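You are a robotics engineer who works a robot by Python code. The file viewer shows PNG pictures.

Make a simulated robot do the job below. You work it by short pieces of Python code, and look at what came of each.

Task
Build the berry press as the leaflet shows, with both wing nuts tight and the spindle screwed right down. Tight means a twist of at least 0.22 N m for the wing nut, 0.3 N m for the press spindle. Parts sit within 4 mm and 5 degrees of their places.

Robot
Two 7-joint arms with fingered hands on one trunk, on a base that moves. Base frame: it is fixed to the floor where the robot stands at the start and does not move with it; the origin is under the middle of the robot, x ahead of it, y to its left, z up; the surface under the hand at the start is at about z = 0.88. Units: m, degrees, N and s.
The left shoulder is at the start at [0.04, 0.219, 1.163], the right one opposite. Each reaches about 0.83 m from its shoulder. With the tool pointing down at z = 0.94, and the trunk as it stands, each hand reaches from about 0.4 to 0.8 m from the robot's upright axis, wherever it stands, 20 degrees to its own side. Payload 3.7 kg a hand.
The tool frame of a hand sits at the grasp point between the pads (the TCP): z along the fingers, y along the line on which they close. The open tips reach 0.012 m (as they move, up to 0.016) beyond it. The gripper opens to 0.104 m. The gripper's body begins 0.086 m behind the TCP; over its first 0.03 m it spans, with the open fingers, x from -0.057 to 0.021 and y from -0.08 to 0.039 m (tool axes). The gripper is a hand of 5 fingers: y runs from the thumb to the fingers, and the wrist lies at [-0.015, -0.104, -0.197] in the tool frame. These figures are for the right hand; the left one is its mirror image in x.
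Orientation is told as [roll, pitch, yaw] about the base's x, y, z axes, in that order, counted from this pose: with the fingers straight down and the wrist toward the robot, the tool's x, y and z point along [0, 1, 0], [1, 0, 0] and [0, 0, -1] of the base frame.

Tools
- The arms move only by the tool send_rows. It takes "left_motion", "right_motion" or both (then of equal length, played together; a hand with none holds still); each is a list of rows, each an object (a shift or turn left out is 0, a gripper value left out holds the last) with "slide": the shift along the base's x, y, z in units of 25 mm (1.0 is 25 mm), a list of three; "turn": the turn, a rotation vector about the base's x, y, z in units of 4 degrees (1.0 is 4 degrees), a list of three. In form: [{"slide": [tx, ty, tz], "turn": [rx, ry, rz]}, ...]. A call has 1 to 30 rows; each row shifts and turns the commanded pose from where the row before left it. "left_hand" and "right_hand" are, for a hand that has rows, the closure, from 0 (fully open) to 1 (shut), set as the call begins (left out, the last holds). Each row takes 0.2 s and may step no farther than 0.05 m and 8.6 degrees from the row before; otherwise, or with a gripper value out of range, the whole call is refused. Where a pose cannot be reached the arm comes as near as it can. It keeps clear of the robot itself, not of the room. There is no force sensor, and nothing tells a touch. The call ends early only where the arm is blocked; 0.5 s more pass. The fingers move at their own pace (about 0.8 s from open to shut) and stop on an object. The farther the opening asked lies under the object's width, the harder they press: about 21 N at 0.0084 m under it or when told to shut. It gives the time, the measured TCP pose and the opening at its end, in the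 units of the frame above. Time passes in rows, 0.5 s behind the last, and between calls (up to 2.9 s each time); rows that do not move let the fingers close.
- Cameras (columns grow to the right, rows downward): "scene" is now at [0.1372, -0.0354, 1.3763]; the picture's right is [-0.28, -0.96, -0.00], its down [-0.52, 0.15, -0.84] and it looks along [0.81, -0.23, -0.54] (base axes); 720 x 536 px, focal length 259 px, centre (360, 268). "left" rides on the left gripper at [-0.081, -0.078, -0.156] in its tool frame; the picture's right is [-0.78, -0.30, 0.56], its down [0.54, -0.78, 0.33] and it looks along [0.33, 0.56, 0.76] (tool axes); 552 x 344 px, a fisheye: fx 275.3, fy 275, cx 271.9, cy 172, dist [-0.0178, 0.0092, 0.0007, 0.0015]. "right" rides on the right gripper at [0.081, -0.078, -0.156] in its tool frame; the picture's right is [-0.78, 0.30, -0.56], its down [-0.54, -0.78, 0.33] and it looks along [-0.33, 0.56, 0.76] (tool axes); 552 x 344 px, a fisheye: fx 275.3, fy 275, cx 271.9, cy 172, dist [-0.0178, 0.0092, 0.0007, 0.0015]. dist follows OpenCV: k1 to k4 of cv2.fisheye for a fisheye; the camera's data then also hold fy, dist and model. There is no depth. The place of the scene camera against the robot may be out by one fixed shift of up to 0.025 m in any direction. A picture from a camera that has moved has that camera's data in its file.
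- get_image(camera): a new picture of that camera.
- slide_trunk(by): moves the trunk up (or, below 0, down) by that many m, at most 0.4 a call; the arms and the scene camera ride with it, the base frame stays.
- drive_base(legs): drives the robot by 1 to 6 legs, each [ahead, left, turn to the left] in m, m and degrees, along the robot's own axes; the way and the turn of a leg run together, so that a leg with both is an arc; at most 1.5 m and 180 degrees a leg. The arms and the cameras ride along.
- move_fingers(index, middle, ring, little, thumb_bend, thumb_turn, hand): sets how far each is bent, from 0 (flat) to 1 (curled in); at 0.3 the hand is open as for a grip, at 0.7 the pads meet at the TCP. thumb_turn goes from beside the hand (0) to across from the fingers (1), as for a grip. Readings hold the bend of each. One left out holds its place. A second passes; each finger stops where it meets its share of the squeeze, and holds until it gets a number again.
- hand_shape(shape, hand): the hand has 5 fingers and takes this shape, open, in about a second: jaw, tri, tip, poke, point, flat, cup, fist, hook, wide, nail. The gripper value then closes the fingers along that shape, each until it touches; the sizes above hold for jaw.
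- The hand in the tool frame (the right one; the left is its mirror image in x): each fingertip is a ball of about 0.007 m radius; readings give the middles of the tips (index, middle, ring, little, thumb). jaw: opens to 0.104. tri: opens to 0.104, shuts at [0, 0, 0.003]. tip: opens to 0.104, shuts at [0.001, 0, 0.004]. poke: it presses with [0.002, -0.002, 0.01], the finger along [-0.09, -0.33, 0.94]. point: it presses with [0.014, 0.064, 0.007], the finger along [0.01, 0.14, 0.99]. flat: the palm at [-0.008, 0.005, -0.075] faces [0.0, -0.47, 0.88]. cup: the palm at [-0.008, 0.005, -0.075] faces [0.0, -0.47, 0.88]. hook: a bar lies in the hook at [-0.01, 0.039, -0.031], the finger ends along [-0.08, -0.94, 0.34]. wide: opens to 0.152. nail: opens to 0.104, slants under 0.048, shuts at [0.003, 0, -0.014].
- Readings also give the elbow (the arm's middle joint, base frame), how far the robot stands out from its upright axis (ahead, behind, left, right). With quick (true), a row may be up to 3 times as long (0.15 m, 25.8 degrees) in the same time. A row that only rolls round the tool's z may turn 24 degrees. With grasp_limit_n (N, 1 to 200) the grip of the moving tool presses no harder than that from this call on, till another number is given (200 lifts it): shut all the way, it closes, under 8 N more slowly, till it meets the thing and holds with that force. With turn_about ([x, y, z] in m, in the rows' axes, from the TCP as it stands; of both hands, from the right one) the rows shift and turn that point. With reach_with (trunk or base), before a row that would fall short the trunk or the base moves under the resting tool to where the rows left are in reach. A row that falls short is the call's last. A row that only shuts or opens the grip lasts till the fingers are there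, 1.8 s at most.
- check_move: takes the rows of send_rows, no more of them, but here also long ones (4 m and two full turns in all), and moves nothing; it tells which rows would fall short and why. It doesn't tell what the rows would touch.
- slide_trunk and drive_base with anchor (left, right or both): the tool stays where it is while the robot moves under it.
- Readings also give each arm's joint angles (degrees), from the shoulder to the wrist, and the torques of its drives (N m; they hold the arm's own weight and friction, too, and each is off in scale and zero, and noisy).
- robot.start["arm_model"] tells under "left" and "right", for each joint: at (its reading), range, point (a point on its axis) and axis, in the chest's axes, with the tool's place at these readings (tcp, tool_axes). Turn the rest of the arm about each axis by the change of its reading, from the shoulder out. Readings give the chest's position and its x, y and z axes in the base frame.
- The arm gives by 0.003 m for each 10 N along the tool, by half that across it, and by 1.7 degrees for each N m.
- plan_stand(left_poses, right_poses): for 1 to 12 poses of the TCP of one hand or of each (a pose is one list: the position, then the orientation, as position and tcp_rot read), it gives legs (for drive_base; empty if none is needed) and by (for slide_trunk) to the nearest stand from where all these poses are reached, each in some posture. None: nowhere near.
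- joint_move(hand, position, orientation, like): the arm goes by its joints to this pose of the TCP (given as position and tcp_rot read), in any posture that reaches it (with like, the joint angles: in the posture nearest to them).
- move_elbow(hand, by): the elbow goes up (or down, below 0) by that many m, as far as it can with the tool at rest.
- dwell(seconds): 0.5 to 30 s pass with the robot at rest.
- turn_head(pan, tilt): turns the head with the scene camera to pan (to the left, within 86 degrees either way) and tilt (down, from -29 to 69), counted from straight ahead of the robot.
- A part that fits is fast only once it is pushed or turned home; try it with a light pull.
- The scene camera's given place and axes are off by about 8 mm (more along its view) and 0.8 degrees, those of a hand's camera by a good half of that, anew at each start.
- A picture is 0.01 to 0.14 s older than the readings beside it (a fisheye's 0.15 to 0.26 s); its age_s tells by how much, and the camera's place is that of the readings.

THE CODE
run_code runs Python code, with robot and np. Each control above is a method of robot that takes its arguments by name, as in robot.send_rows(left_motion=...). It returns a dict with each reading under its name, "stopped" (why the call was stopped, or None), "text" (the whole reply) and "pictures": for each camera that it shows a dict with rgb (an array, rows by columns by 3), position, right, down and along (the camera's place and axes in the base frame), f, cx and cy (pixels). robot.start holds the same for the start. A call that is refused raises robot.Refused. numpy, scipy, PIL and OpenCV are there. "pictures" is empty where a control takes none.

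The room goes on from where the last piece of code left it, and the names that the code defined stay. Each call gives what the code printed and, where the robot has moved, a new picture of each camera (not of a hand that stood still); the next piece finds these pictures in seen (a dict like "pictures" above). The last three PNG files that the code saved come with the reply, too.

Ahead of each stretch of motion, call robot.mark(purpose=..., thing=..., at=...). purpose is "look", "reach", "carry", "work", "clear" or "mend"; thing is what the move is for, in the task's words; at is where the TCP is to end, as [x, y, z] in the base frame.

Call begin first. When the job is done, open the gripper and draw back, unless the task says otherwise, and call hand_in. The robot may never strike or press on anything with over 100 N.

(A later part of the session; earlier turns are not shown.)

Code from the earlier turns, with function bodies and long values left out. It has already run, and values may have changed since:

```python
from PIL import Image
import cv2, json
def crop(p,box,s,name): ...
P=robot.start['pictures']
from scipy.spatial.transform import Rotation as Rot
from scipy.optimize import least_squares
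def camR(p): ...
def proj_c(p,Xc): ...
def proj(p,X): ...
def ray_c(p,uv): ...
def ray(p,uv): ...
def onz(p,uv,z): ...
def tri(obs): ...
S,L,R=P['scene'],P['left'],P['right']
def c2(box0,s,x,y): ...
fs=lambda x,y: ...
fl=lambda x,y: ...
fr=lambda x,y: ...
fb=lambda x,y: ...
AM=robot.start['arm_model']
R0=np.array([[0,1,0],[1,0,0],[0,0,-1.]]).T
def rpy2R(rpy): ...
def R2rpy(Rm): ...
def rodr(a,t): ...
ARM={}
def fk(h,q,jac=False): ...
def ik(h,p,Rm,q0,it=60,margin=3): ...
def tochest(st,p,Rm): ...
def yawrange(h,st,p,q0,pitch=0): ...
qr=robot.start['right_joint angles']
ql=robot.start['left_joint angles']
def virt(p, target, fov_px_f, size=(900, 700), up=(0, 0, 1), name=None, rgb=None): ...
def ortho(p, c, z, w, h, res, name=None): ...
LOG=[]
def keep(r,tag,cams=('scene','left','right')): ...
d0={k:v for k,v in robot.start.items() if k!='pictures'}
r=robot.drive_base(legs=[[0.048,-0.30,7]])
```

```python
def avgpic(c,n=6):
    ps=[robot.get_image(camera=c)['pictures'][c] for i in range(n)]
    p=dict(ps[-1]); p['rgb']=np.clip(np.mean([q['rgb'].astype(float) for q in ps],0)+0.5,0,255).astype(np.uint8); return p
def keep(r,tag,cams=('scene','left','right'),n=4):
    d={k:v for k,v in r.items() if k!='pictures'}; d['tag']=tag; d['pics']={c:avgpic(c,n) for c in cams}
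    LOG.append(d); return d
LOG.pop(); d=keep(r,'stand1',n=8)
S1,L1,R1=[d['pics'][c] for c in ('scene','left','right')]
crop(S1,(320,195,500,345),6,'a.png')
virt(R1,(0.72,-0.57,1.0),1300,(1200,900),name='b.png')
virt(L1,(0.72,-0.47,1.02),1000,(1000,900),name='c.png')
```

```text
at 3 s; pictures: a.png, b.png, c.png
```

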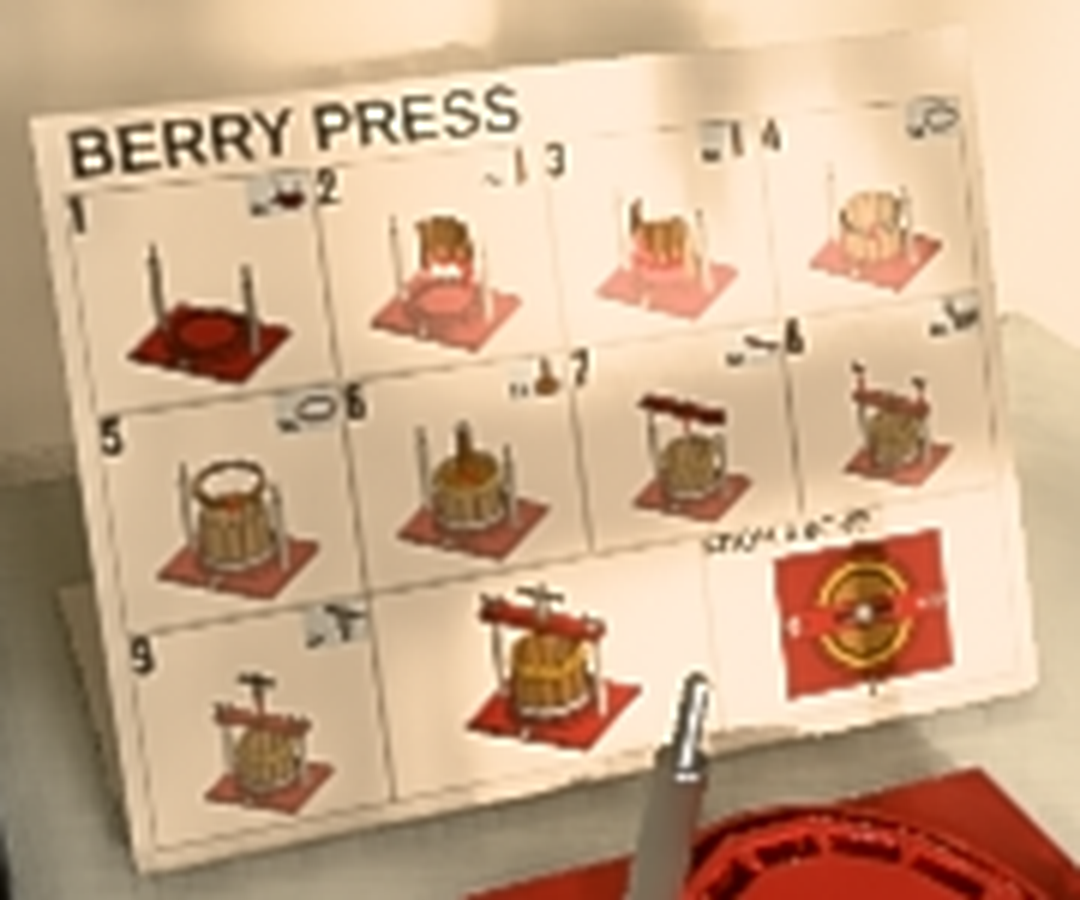

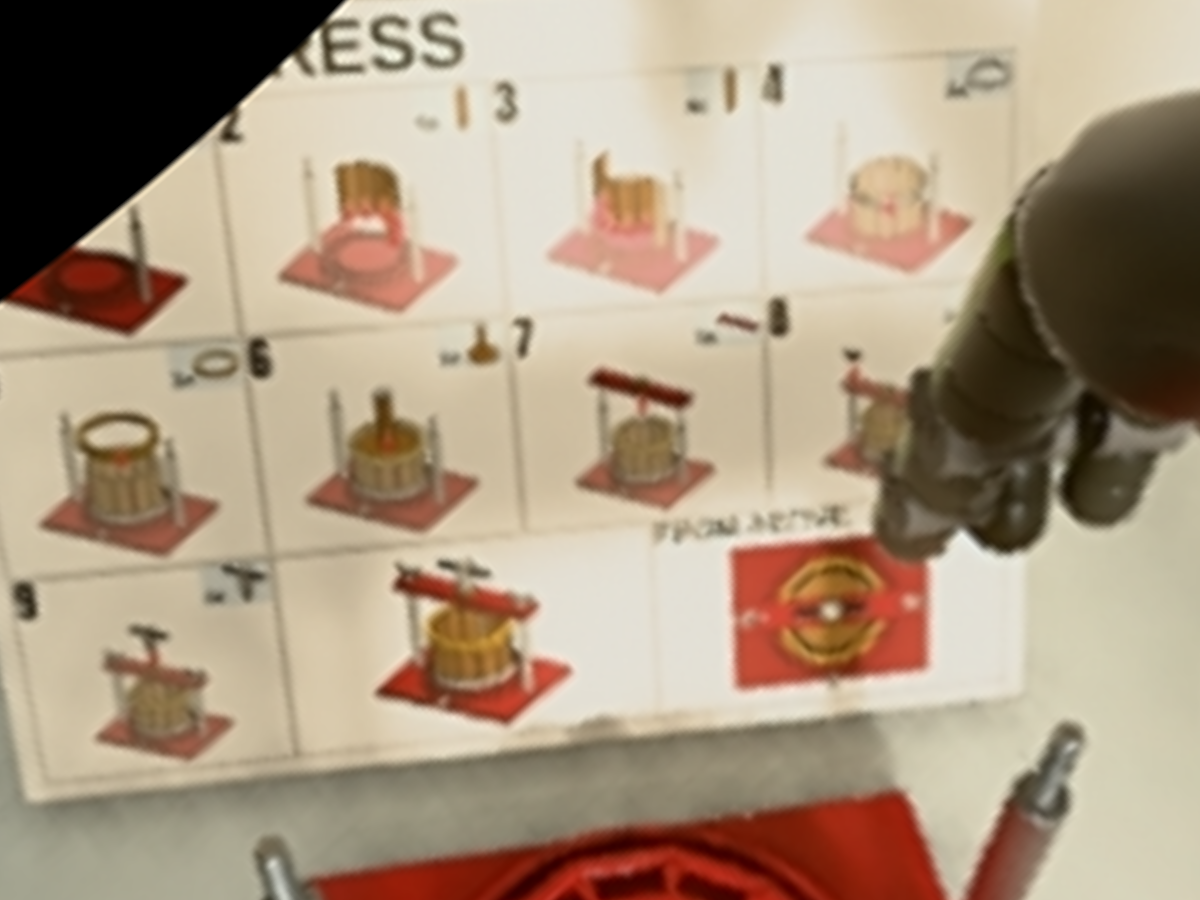

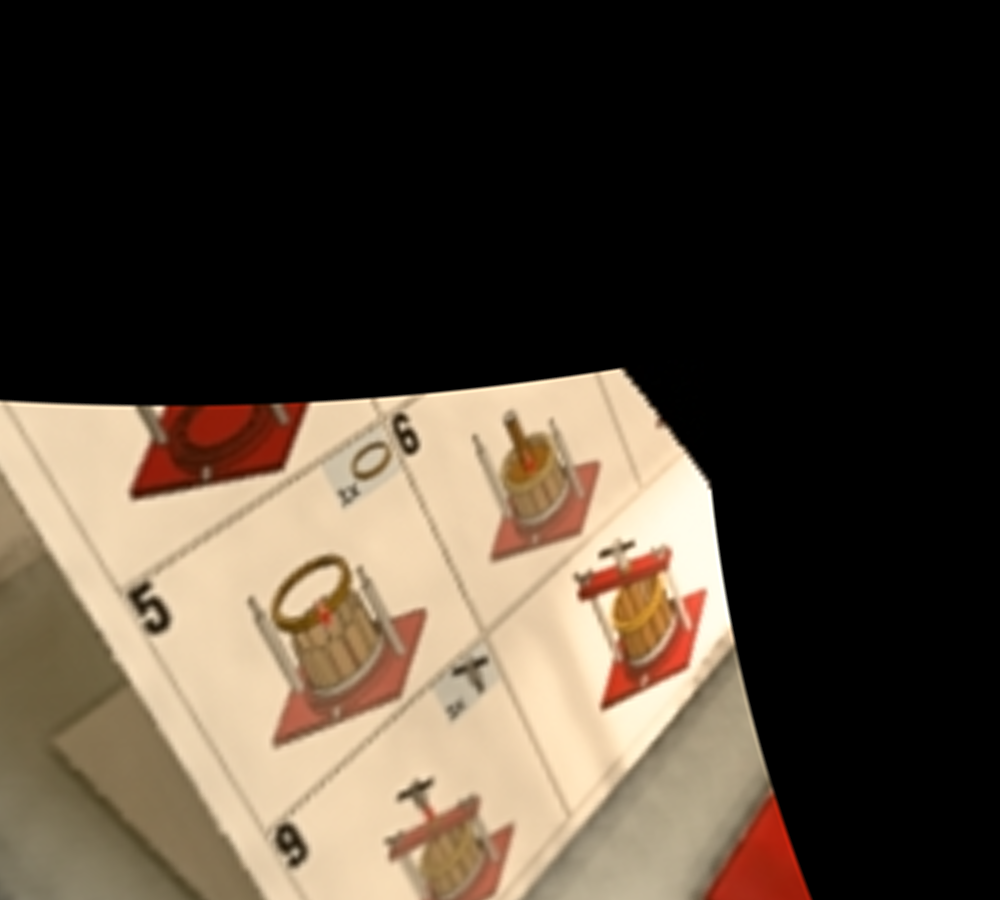

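```python
crop(R1,(80,105,290,285),6,'a.png')
crop(L1,(220,80,470,344),4.5,'b.png')
crop(S1,(385,275,555,430),7,'c.png')
```

```text
at 3 s; pictures: a.png, b.png, c.png
```

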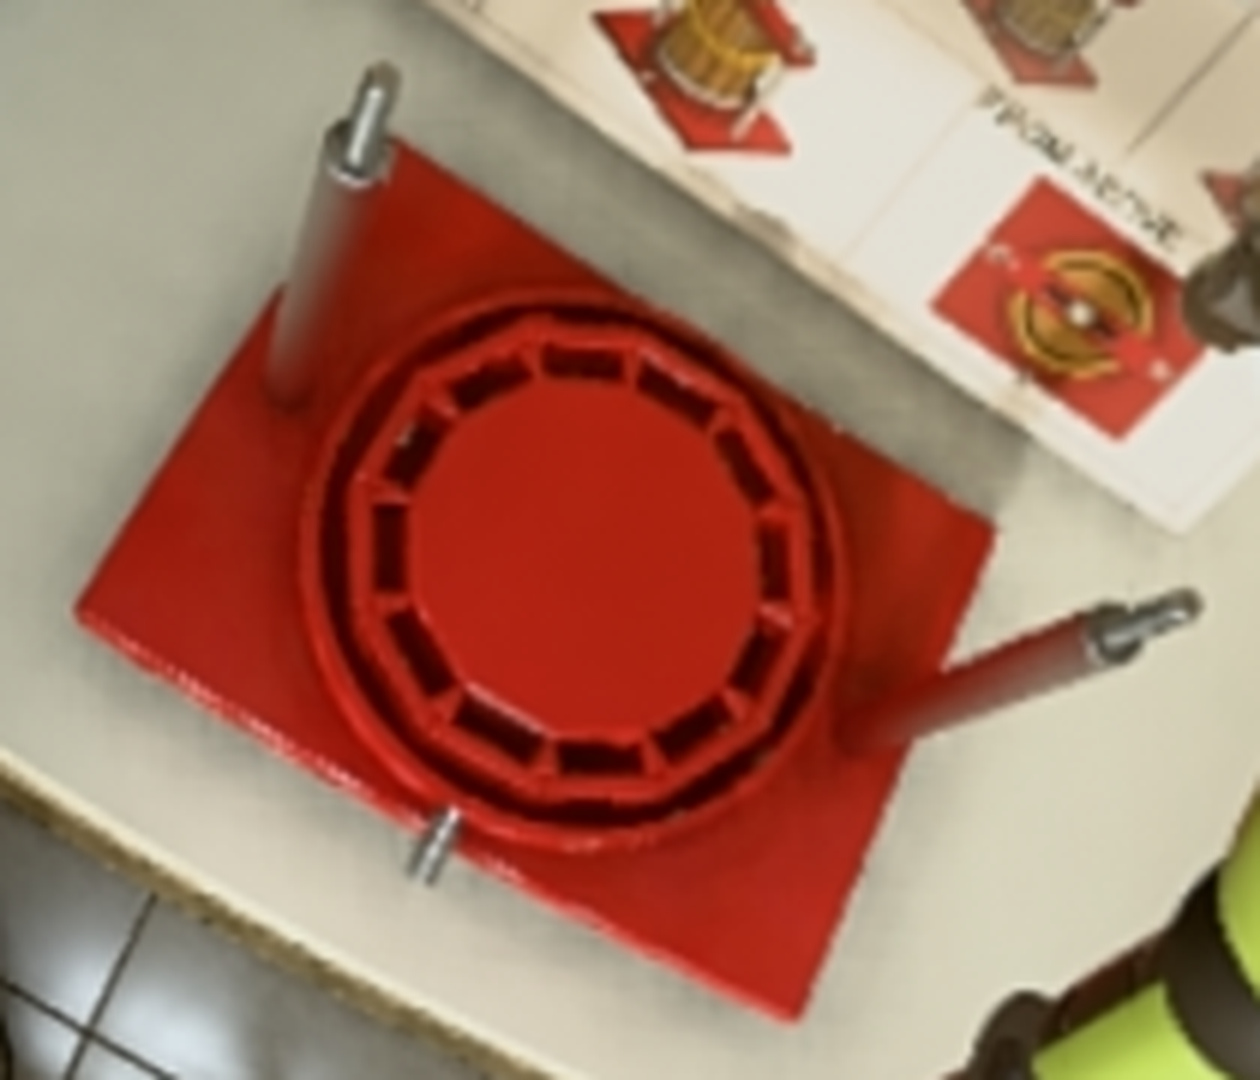

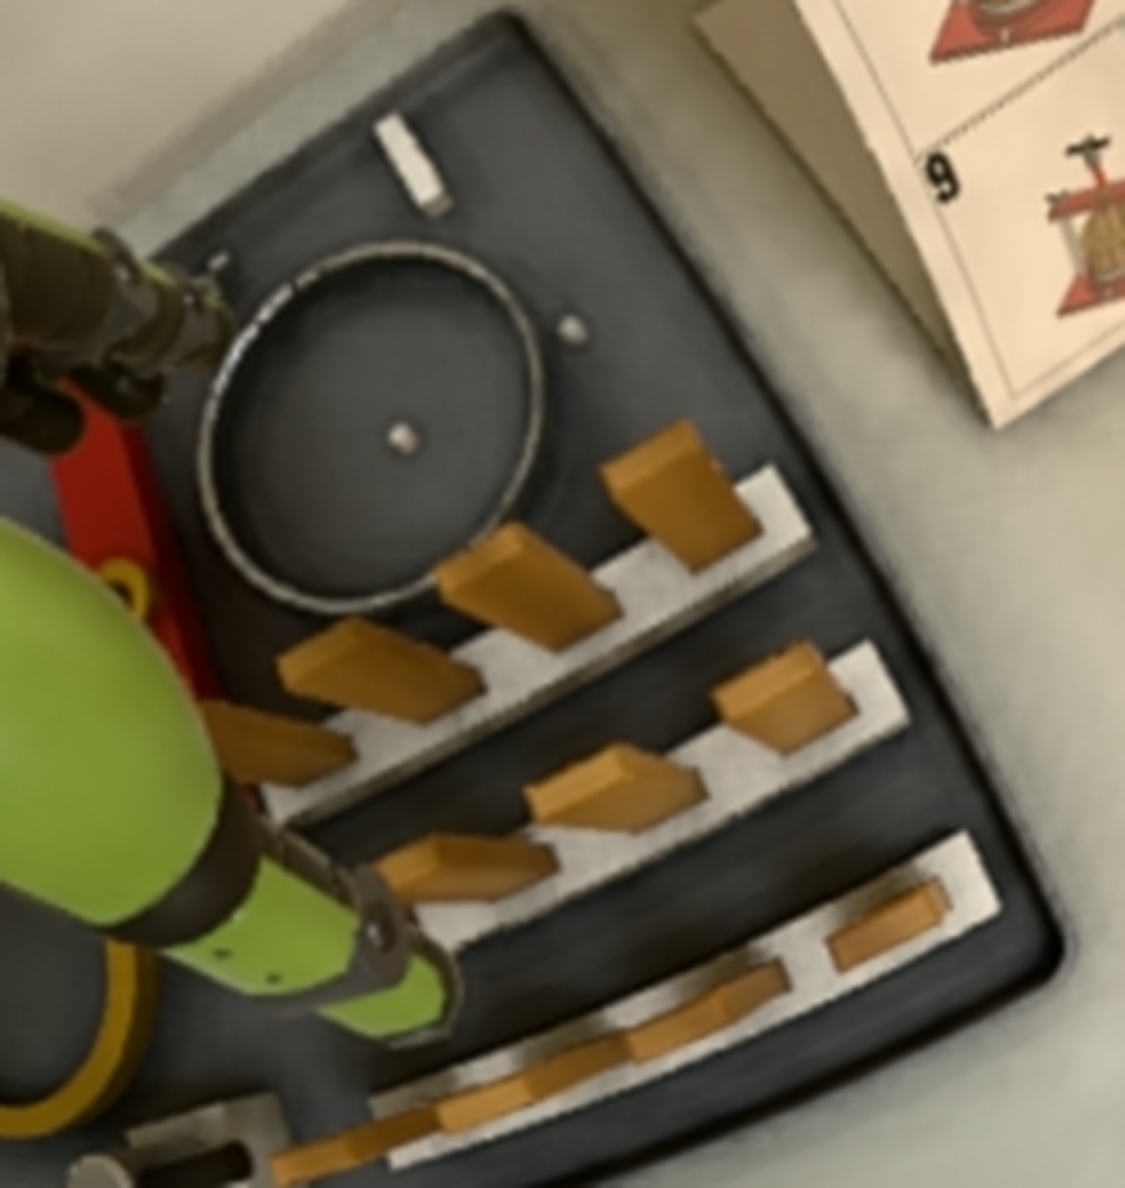

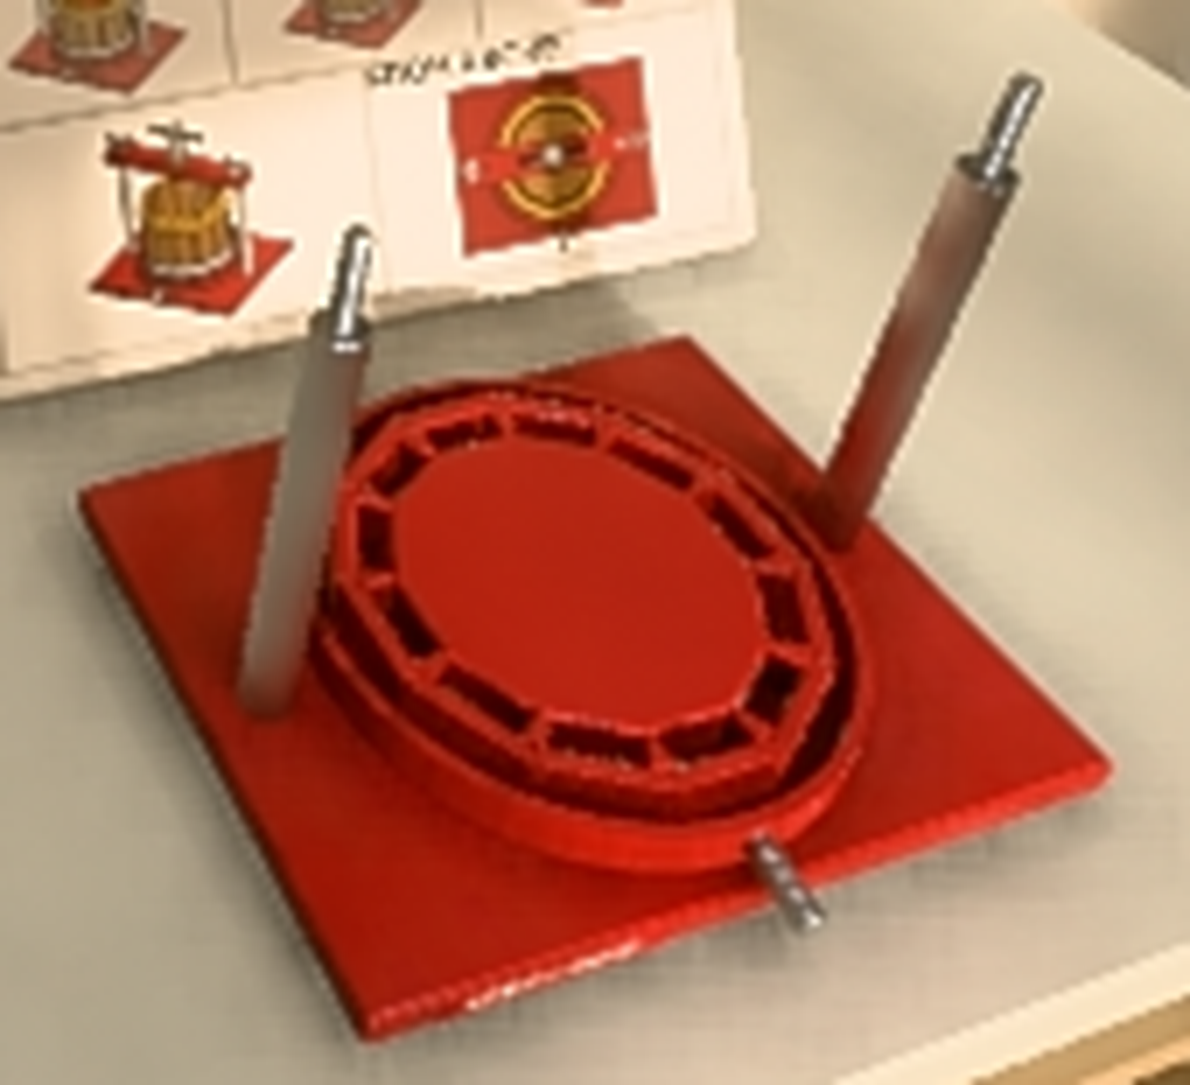

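```python
crop(S1,(80,275,340,445),5,'a.png')
crop(R1,(0,0,160,125),8,'b.png')
crop(R,(215,140,345,270),8,'c.png')
```

```text
at 3 s; pictures: a.png, b.png, c.png
```

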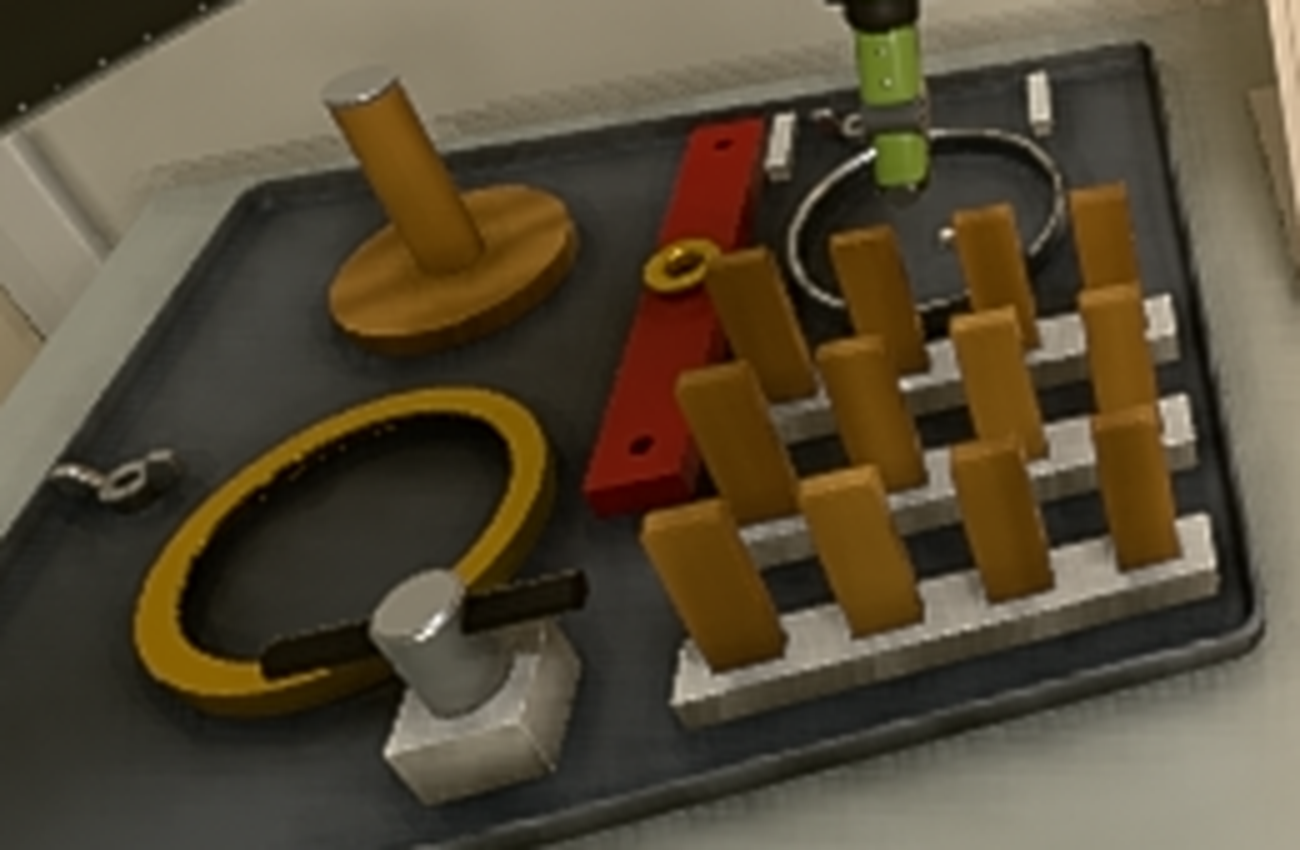

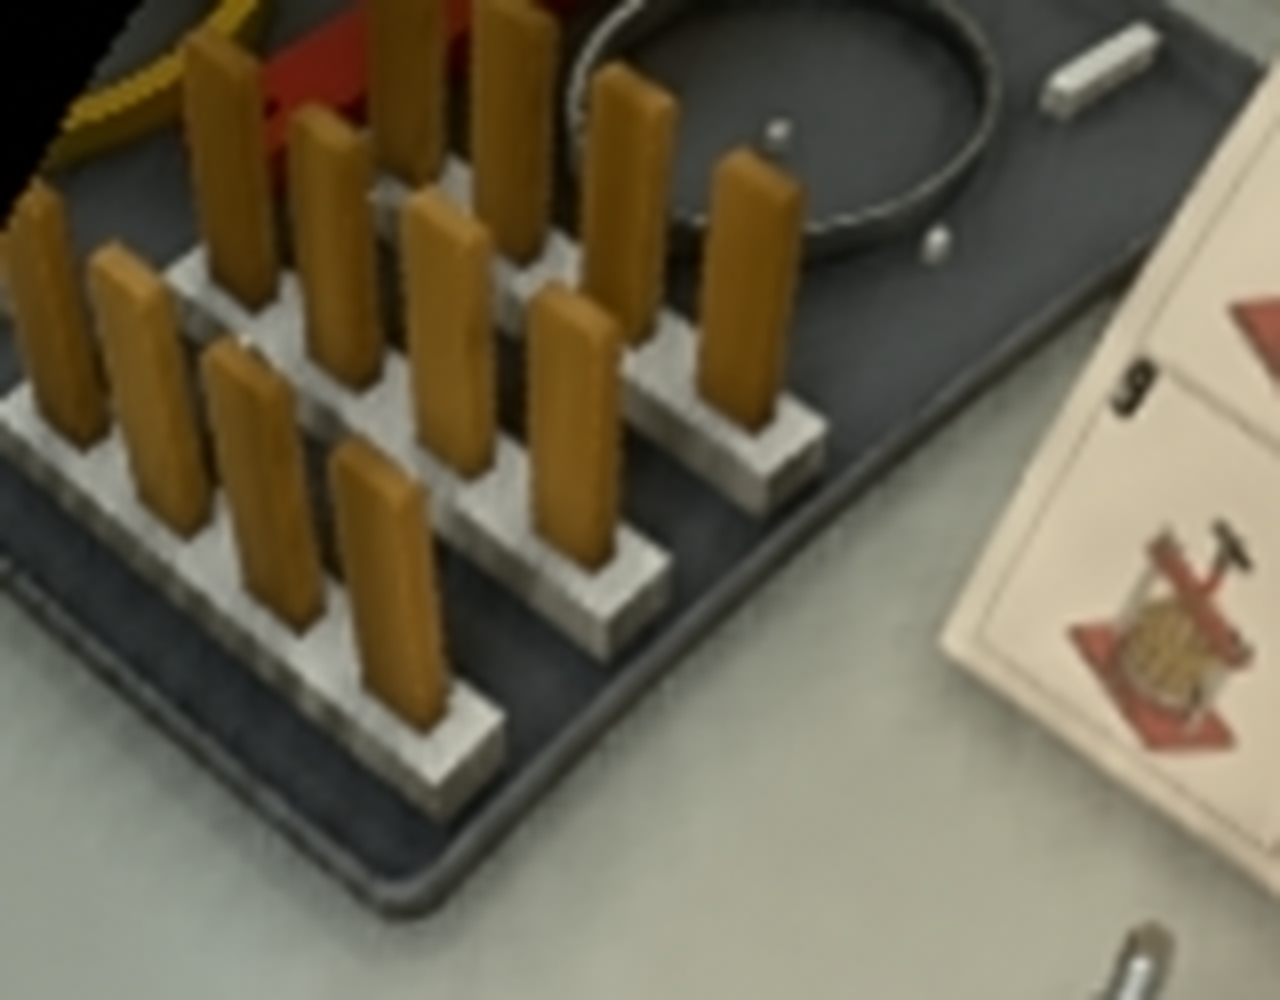

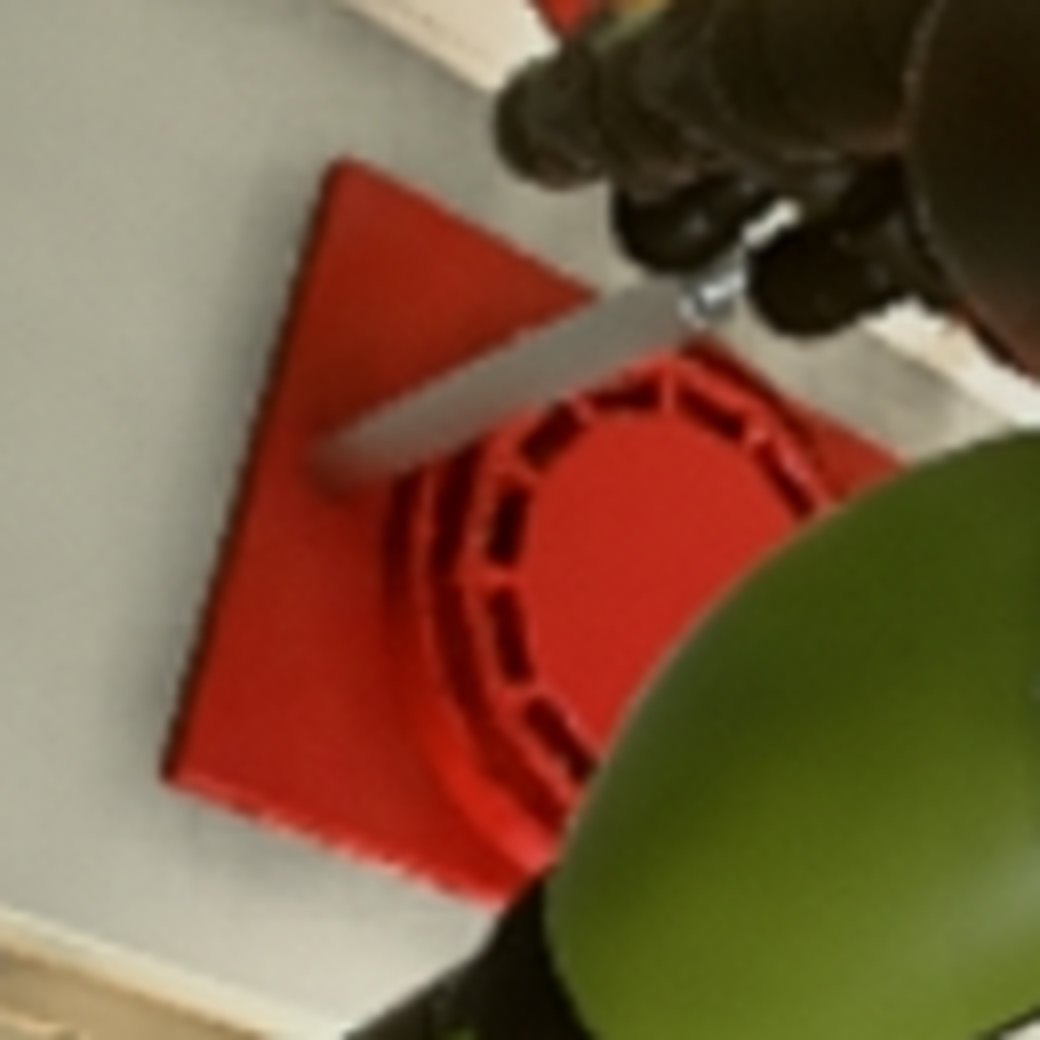

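```python
def Rz(a): return rodr(np.array([0,0,1.]),np.radians(a))
def corr(p,c,n=None):
    # picture with its mount mended: c = shift (camera axes, m) and turn (rad); n = own noise
    q=dict(p); Rm=camR(p); v=c if n is None else c+n
    q['position']=p['position']+Rm@v[:3]; R2=Rm@Rot.from_rotvec(v[3:]).as_matrix()
    q['right'],q['down'],q['along']=R2.T; return q
OBS=[]
def add(li,cam,org,s,dct,sig=0.5):
    for k,(x,y) in dct.items(): OBS.append((li,cam,k,c2(org,s,x,y),sig))
add(0,'scene',(190,240),5,dict(bhn=(618,439),bhf=(542,216),bc=(575,302),nutf=(648,192),nutn=(158,508),spin=(593,526),ball=(777,270),
  n0=(802,436),n1=(909,400),n2=(1011,373),n3=(1109,341),m0=(754,342),m1=(855,313),m2=(948,287),m3=(1040,263),f0=(713,262),f1=(806,240),f2=(896,217),f3=(981,197)))
add(0,'left',(220,0),3.5,dict(bhn=(581,598),bhf=(339,308),bc=(440,423),nutf=(436,227),nutn=(152,803),spin=(655,846),ball=(638,275),ball2=(739,192),stem=(70,422),
  n0=(897,650),n1=(1008,540),m0=(765,497),m1=(875,400),m2=(967,312),m3=(1046,234),f0=(643,372),f1=(742,287),f2=(832,209),f3=(910,140),leafBL=(1031,211)))
add(0,'right',(0,0),4.5,dict(bhn=(495,218),bhf=(709,27),bc=(613,100),nutf=(805,82),nutn=(256,22),spin=(309,238),ball=(793,219),
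  n0=(470,301),n1=(574,360),n2=(680,424),n3=(792,487),m0=(556,209),m1=(652,263),m2=(756,320),m3=(857,380),f0=(637,135),f1=(727,183),f2=(820,236),f3=(914,292),leafBL=(988,524)))
add(0,'scene',(385,170),5,dict(cFL=(378,662),cNL=(650,888),cNR=(978,738),cFR=(676,560),shL=(617,512),tipL=(638,450),shR=(908,420),tipR=(931,362),leafBL=(147,667),leafTL=(53,135)),0.7)
add(0,'right',(215,140),8,dict(p90=(508,522),p120=(508,637),p60=(552,435),p30=(625,402),p0=(710,410),cFL=(342,158),cNL=(173,772)))
add(1,'right',(80,105),6,{'p180':(497,733),'p150':(420,650),'p120':(390,547),'p90':(413,448),'p60':(488,383),'p30':(582,364),'p0':(676,390),'p-30':(746,463),'p-60':(776,560),'p-90':(760,658),'p-120':(695,731),'p-150':(598,758)},0.3)
add(1,'right',(80,105),6,dict(cFL=(395,137),cNL=(75,607),cNR=(800,1015),cFR=(997,523),shL=(356,152),tipL=(382,76),shR=(1112,633),tipR=(1184,604),leafBR=(1183,536)))
add(1,'scene',(385,275),7,{'p180':(707,742),'p150':(598,746),'p120':(487,697),'p90':(407,622),'p60':(373,538),'p30':(395,470),'p0':(467,432),'p-30':(555,430),'p-60':(651,463),'p-90':(738,523),'p-120':(782,607),'p-150':(772,689)},0.4)
add(1,'scene',(385,275),7,dict(cFL=(80,496),cNL=(366,1022),cNR=(1112,762),cFR=(686,337),shL=(340,328),tipL=(358,233),shR=(988,172),tipR=(1027,80),leafBR=(757,240)))
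add(1,'scene',(320,195),6,dict(leafBL=(140,875),leafTL=(28,118)))
add(1,'scene',(80,275),5,dict(bhn=(641,443),bhf=(722,145),bc=(682,264),nutn=(123,480),spin=(418,603),ball=(947,235),stem=(360,87),
  n0=(684,515),n1=(840,480),n2=(987,448),n3=(1127,416),m0=(713,374),m1=(851,347),m2=(983,319),m3=(1111,293),f0=(737,257),f1=(861,235),f2=(983,212),f3=(1099,190)))
add(1,'left',(220,80),4.5,dict(f3=(652,458),f2=(485,560),f1=(322,656),m3=(770,682),m2=(580,782),n3=(884,928),n2=(677,1025),n1=(484,1104),ball=(400,435),ball2=(570,327),leafBL=(997,432)))
add(1,'right',(0,0),8,dict(n1=(127,268),n2=(247,365),n3=(375,465),m0=(223,52),m1=(330,126),m2=(447,213),m3=(575,308),f2=(636,87),f3=(757,173),ball=(778,130),ball2=(935,240),leafBL=(940,648)))
names=sorted({o[2] for o in OBS})
X0={k:tri([(LOG[o[0]]['pics'][o[1]],o[3]) for o in OBS if o[2]==k])[0] for k in names}
cams=['scene','left','right']; pics=sorted({(o[0],o[1]) for o in OBS})
def unpack(x):
    C={c:x[6*i:6*i+6] for i,c in enumerate(cams)}; k=18
    N={pc:x[k+6*i:k+6*i+6] for i,pc in enumerate(pics)}; k+=6*len(pics)
    X={n:x[k+3*i:k+3*i+3] for i,n in enumerate(names)}; return C,N,X
def res(x):
    C,N,X=unpack(x); out=[]
    for pc in pics:
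        q=corr(LOG[pc[0]]['pics'][pc[1]],C[pc[1]],N[pc]); oo=[o for o in OBS if (o[0],o[1])==pc]
        out.append(((proj(q,[X[o[2]] for o in oo])-[o[3] for o in oo])/np.array([o[4] for o in oo])[:,None]).ravel())
        out.append(N[pc]/np.r_[[0.0007]*3,[0.002]*3])
    for c in cams: out.append(C[c]/(np.r_[[0.012]*3,[0.009]*3] if c=='scene' else np.r_[[0.003]*3,[0.005]*3]))
    zs=np.array([X[n][2] for n in names if n[0]=='p']); out.append((zs-zs.mean())/0.0005)
    zs=np.array([X[n][2] for n in names if n[0] in 'nmf' and len(n)==2]); out.append((zs-zs.mean())/0.0005)
    zs=np.array([X[n][2] for n in names if n[0]=='c']); out.append((zs-zs.mean())/0.0005)
    return np.concatenate(out)
x0=np.r_[np.zeros(18+6*len(pics)),np.concatenate([X0[n] for n in names])]
sol=least_squares(res,x0,loss='soft_l1',x_scale=0.001)
C,N,X=unpack(sol.x); print(sol.cost,len(sol.fun))
for c in cams: print(c,C[c][:3]*1000,np.degrees(C[c][3:]))
for pc in pics: print(pc,N[pc][:3]*1000,np.degrees(N[pc][3:]))
for n in names: print(n,X[n])
pk=np.array([X[n] for n in names if n[0]=='p']); print(pk.mean(0),np.linalg.norm(pk-pk.mean(0),axis=1))
```

```text
40.46954567501516 406
scene [-6.3588 11.7514 13.0596] [-0.1002  0.325   0.4785]
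left [-1.1846 -0.0656  1.1387] [0.15   0.0973 0.0996]
right [ 2.4043  1.6156 -0.454 ] [-0.1566 -0.2877 -0.0912]
(0, 'left') [0.0567 0.163  0.0269] [ 0.0054 -0.0155  0.006 ]
(0, 'right') [0.0428 0.1932 0.0972] [-0.0036 -0.0328 -0.0213]
(0, 'scene') [ 0.1194 -0.0669 -0.0787] [-0.0111 -0.0007 -0.0101]
(1, 'left') [-0.1181 -0.1669  0.0311] [0.016  0.0312 0.0091]
(1, 'right') [ 0.0596 -0.1101 -0.1226] [-0.0186 -0.001   0.0071]
(1, 'scene') [-0.1395  0.0961  0.1096] [0.0062 0.0144 0.0282]
ball [ 0.7314 -0.1572  0.8879]
ball2 [ 0.7381 -0.2266  0.8877]
bc [ 0.7134 -0.0398  0.9055]
bhf [ 0.8141 -0.0308  0.8973]
bhn [ 0.6124 -0.0491  0.8985]
cFL [ 0.5996 -0.4562  0.8893]
cFR [ 0.6303 -0.6899  0.8894]
cNL [ 0.4248 -0.478   0.8894]
cNR [ 0.4555 -0.7138  0.8894]
f0 [ 0.629  -0.1057  0.9806]
f1 [ 0.6335 -0.1524  0.9806]
f2 [ 0.6389 -0.2004  0.9804]
f3 [ 0.6436 -0.2474  0.9804]
leafBL [ 0.6423 -0.337   0.8807]
leafBR [ 0.6815 -0.7547  0.8804]
leafTL [ 0.7863 -0.3217  1.1433]
m0 [ 0.57   -0.1112  0.9804]
m1 [ 0.5745 -0.159   0.9807]
m2 [ 0.5795 -0.2065  0.9806]
m3 [ 0.5839 -0.2541  0.9805]
n0 [ 0.5106 -0.1171  0.9804]
n1 [ 0.5156 -0.1646  0.9805]
n2 [ 0.5202 -0.2123  0.9801]
n3 [ 0.525  -0.2602  0.9804]
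nutf [ 0.8278 -0.0976  0.8913]
nutn [0.6377 0.1618 0.8917]
p-120 [ 0.5035 -0.6379  0.9115]
p-150 [ 0.4798 -0.6192  0.9114]
p-30 [ 0.5798 -0.6068  0.9115]
p-60 [ 0.5611 -0.6305  0.9114]
p-90 [ 0.5333 -0.6425  0.9115]
p0 [ 0.5841 -0.577   0.9115]
p120 [ 0.491  -0.5392  0.9115]
p150 [ 0.4731 -0.5625  0.9113]
p180 [ 0.4681 -0.5924  0.9114]
p30 [ 0.5715 -0.5498  0.9114]
p60 [ 0.548  -0.5319  0.9114]
p90 [ 0.5179 -0.5275  0.9116]
shL [ 0.514  -0.4862  1.0385]
shR [ 0.5389 -0.6842  1.0398]
spin [ 0.5063 -0.0309  0.9599]
stem [0.7521 0.0814 0.9997]
tipL [ 0.5146 -0.4862  1.0695]
tipR [ 0.5383 -0.6834  1.0709]
[ 0.5259 -0.5848  0.9114] [0.0577 0.0575 0.0582 0.0577 0.0582 0.0587 0.0574 0.0573 0.0583 0.0574 0.0573 0.0578]
at 3 s; pictures: none, as the robot has not moved
```

```python
from scipy.spatial.transform import Slerp
from scipy.interpolate import PchipInterpolator, CubicSpline
CAL={c:C[c].copy() for c in cams}
last=dict(LOG[-1])
def meas(h,r=None):
    r=r or last; return np.array(r[h+'_position'],float),rpy2R(r[h+'_tcp_rot'])
CMD={h:meas(h) for h in ('left','right')}
def ori(yaw,roll=0,pitch=0):
    # yaw about the upright; roll>0 leans the hand's body toward tool +x; pitch>0 leans it toward tool +y
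    return Rz(yaw)@R0@rodr(np.array([0,1.,0]),np.radians(-roll))@rodr(np.array([1.,0,0]),np.radians(pitch))
def dense(start,wps,blend=0.03):
    # polyline through (p,R) with rounded corners, finely sampled
    Ps=[start[0]]+[np.array(w[0],float) for w in wps]; Rs=[start[1]]+[w[1] for w in wps]
    ln=[max(np.linalg.norm(Ps[i+1]-Ps[i]),np.degrees(Rot.from_matrix(Rs[i+1]@Rs[i].T).magnitude())*0.05/8.6,1e-6) for i in range(len(wps))]
    s=np.r_[0,np.cumsum(ln)]; n=400; u=np.linspace(0,s[-1],n)
    Pp=np.c_[[np.interp(u,s,[p[k] for p in Ps]) for k in range(3)]].T
    Q=Slerp(s,Rot.from_matrix(Rs))(u).as_quat()
    for i in range(1,n):
        if Q[i]@Q[i-1]<0: Q[i]*=-1
    w=int(min(blend/(s[-1]/n),n//3)) if len(wps)>1 else 0
    if w>0:
        def sm(A):
            B=np.r_[2*A[0]-A[w:0:-1],A,2*A[-1]-A[-2:-w-2:-1]]; k=np.ones(2*w+1)/(2*w+1)
            return np.array([np.convolve(B[:,j],k,'valid') for j in range(A.shape[1])]).T
        Pp=sm(Pp); Q=sm(Q); Q/=np.linalg.norm(Q,axis=1)[:,None]
    return Pp,Q,s[-1]
def ease(n):
    v=np.minimum(1,np.minimum((np.arange(n)+0.8)/2.5,(n-np.arange(n)-0.3)/2.8)) if n>2 else np.ones(n)
    return np.cumsum(v)/v.sum()
def nrows(length,step):
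    n=1
    while n<200 and np.diff(np.r_[0,ease(n)]).max()*length>step: n+=1
    return n
def poses(start,wps,n=None,step=0.04,blend=0.03):
    Pp,Q,ln=dense(start,wps,blend); n=n or nrows(ln,step); t=ease(n)*(len(Pp)-1); out=[]
    for a in t:
        i=min(int(a),len(Pp)-2); f=a-i; q=Q[i]*(1-f)+Q[i+1]*f
        out.append((Pp[i]*(1-f)+Pp[i+1]*f,Rot.from_quat(q).as_matrix()))
    return out
def torows(start,ps):
    rows=[];p,Rm=start
    for p2,R2 in ps:
        rows.append({'slide':[round(float(v),5) for v in (p2-p)/0.025],'turn':[round(float(v),5) for v in np.degrees(Rot.from_matrix(R2@Rm.T).as_rotvec())/4]}); p,Rm=p2,R2
    return rows
def plan(right=None,left=None,n=None,step=0.04,blend=0.03):
    W={h:w for h,w in (('right',right),('left',left)) if w is not None}
    n=n or max(nrows(dense(CMD[h],W[h],blend)[2],step) for h in W)
    return {h:poses(CMD[h],W[h],n,step,blend) for h in W}
def check(pl):
    r=robot.check_move(**{h+'_motion':torows(CMD[h],pl[h]) for h in pl}); print(len(list(pl.values())[0]),'rows:',r['text']); return r
def report(h):
    p,Rm=meas(h); print(h,'t',last['clock'],'at',p,'rot',last[h+'_tcp_rot'],'meas-cmd mm',np.round((p-CMD[h][0])*1000,1),'deg',np.round(np.degrees(Rot.from_matrix(Rm@CMD[h][1].T).as_rotvec()),1),'open',last[h+'_opening'],'q',np.round(last[h+'_joint angles']).astype(int))
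def run(pl,quiet=False,**kw):
    global last
    r=robot.send_rows(**{h+'_motion':torows(CMD[h],pl[h]) for h in pl},**kw)
    last={k:v for k,v in r.items() if k!='pictures'}
    for h in pl: CMD[h]=pl[h][-1]
    if r['stopped']: print('STOPPED',r['stopped'])
    extra=[l for l in r['text'].split('\n') if l.split(':')[0] not in r]
    if extra: print('TEXT',extra)
    if not quiet:
        for h in pl: report(h)
    return r
def upd(r):
    global last
    last={k:v for k,v in r.items() if k!='pictures'}
    if r['stopped']: print('STOPPED',r['stopped'])
    return r
def snap(tag,cams=('scene','right'),n=4):
    d=keep(last,tag,cams,n); print('LOG',len(LOG)-1,tag); return d
def pic(li,c): return corr(LOG[li]['pics'][c],CAL[c])
print(ori(0,30)@np.array([0,0,-1]),ori(0,0,30)@np.array([0,0,-1]))
tgt=X['f3']+[0,0,0.045]
pl=plan(right=[((0.56,-0.36,1.16),ori(6)),(tgt,ori(6))],left=[((0.52,0.08,1.13),ori(-15)),((0.47,0.15,1.15),ori(-30))],blend=0.08)
check(pl)
for p,_ in pl['right']: print(p)
```

```text
[0.    0.5   0.866] [0.5   0.    0.866]
15 rows: every row is in reach
left fingertips at the last pose, as now bent (base frame): [[0.516, 0.116, 1.148], [0.526, 0.13, 1.147], [0.535, 0.145, 1.151], [0.54, 0.159, 1.17], [0.418, 0.18, 1.149]]
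right fingertips at the last pose, as now bent (base frame): [[0.7, -0.234, 1.023], [0.702, -0.251, 1.022], [0.704, -0.268, 1.026], [0.704, -0.283, 1.045], [0.584, -0.252, 1.024]]
[ 0.4507 -0.6178  1.1947]
[ 0.4613 -0.5928  1.1913]
[ 0.476  -0.5581  1.1867]
[ 0.4907 -0.5234  1.182 ]
[ 0.5055 -0.4886  1.1773]
[ 0.5202 -0.4539  1.1726]
[ 0.5349 -0.4195  1.1675]
[ 0.55   -0.3875  1.1582]
[ 0.5654 -0.3585  1.1438]
[ 0.5813 -0.3325  1.1242]
[ 0.5975 -0.3095  1.0996]
[ 0.6138 -0.2875  1.0733]
[ 0.6296 -0.2663  1.048 ]
[ 0.6395 -0.2529  1.032 ]
[ 0.6436 -0.2474  1.0254]
at 3 s; pictures: scene
```

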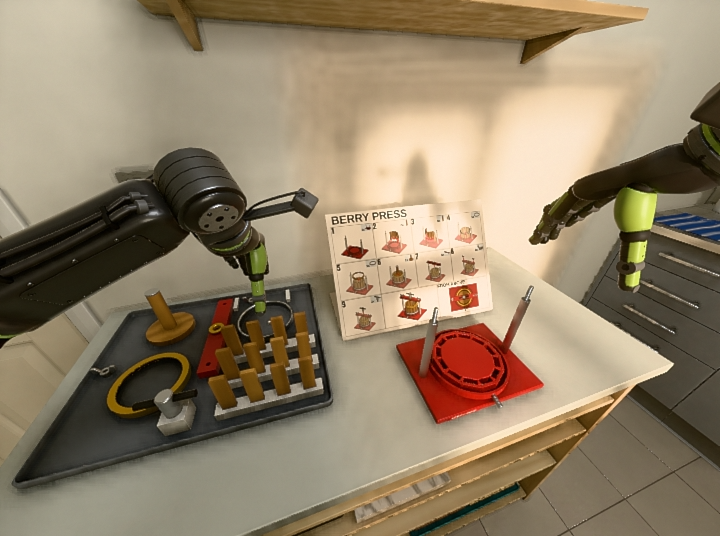

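```python
robot.mark(purpose='reach',thing='first stave',at=[float(v) for v in tgt])
upd(robot.hand_shape(shape='tri',hand='right'))
r=run(pl,right_hand=0.64)
print(last['right_bend'],last['right_fingertips'],last['right_elbow'],last['chest position'])
d=snap('above f3',('scene','left','right'))
def mark_pts(p,pts,box,s,name,rad=None,lines=()):
    im=Image.fromarray(p['rgb']).crop(box); im=np.array(im.resize((int(im.width*s),int(im.height*s)),Image.BICUBIC))
    f=lambda uv:(np.array(uv)+0.5-box[:2])*s-0.5
    for Xp in pts:
        c=f(proj(p,Xp)[0]); cv2.circle(im,tuple(np.round(c).astype(int)),2,(0,255,255),-1)
        if rad: cv2.circle(im,tuple(np.round(c).astype(int)),int(rad/np.linalg.norm(Xp-p['position'])*p['f']*s),(0,255,255),1)
    for ln in lines:
        uv=f(proj(p,ln)); cv2.polylines(im,[np.round(uv*16).astype(np.int32)],False,(0,255,0),1,cv2.LINE_AA,4)
    if name: Image.fromarray(im).save(name)
    return im
def tips(h,d): 
    p,Rm=meas(h,d); return [p+Rm@np.array(t) for t in d[h+'_fingertips']]
mark_pts(pic(-1,'right'),tips('right',d),(150,100,400,330),4.5,'a.png',0.007);
```

```text
right t 8.0 at [ 0.6429 -0.2471  1.0265] rot [-0.4, -0.1, 6.0] meas-cmd mm [-0.7  0.3  1.1] deg [-0.4 -0.1 -0. ] open 0.0395 q [ 91  18 -80  86  56 -86  67]
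left t 8.0 at [0.4687 0.1504 1.151 ] rot [-0.3, -0.1, -30.2] meas-cmd mm [-1.3  0.4  1. ] deg [-0.3  0.1 -0.2] open 0.1036 q [ 87  73 -50  91 101 -92 -15]
[0.56, 0.56, 0.95, 0.96, 0.54, 1.0] [[0.0092, 0.0258, 0.0032], [-0.0094, 0.0255, 0.0027], [-0.0246, -0.007, -0.0555], [-0.0369, -0.0079, -0.0607], [0.0, -0.0268, 0.0031]] [0.4505, -0.5489, 1.1705] [0.0665, -0.2917, 1.1639]
LOG 2 above f3
at 8 s; pictures: scene, right, left, a.png
```

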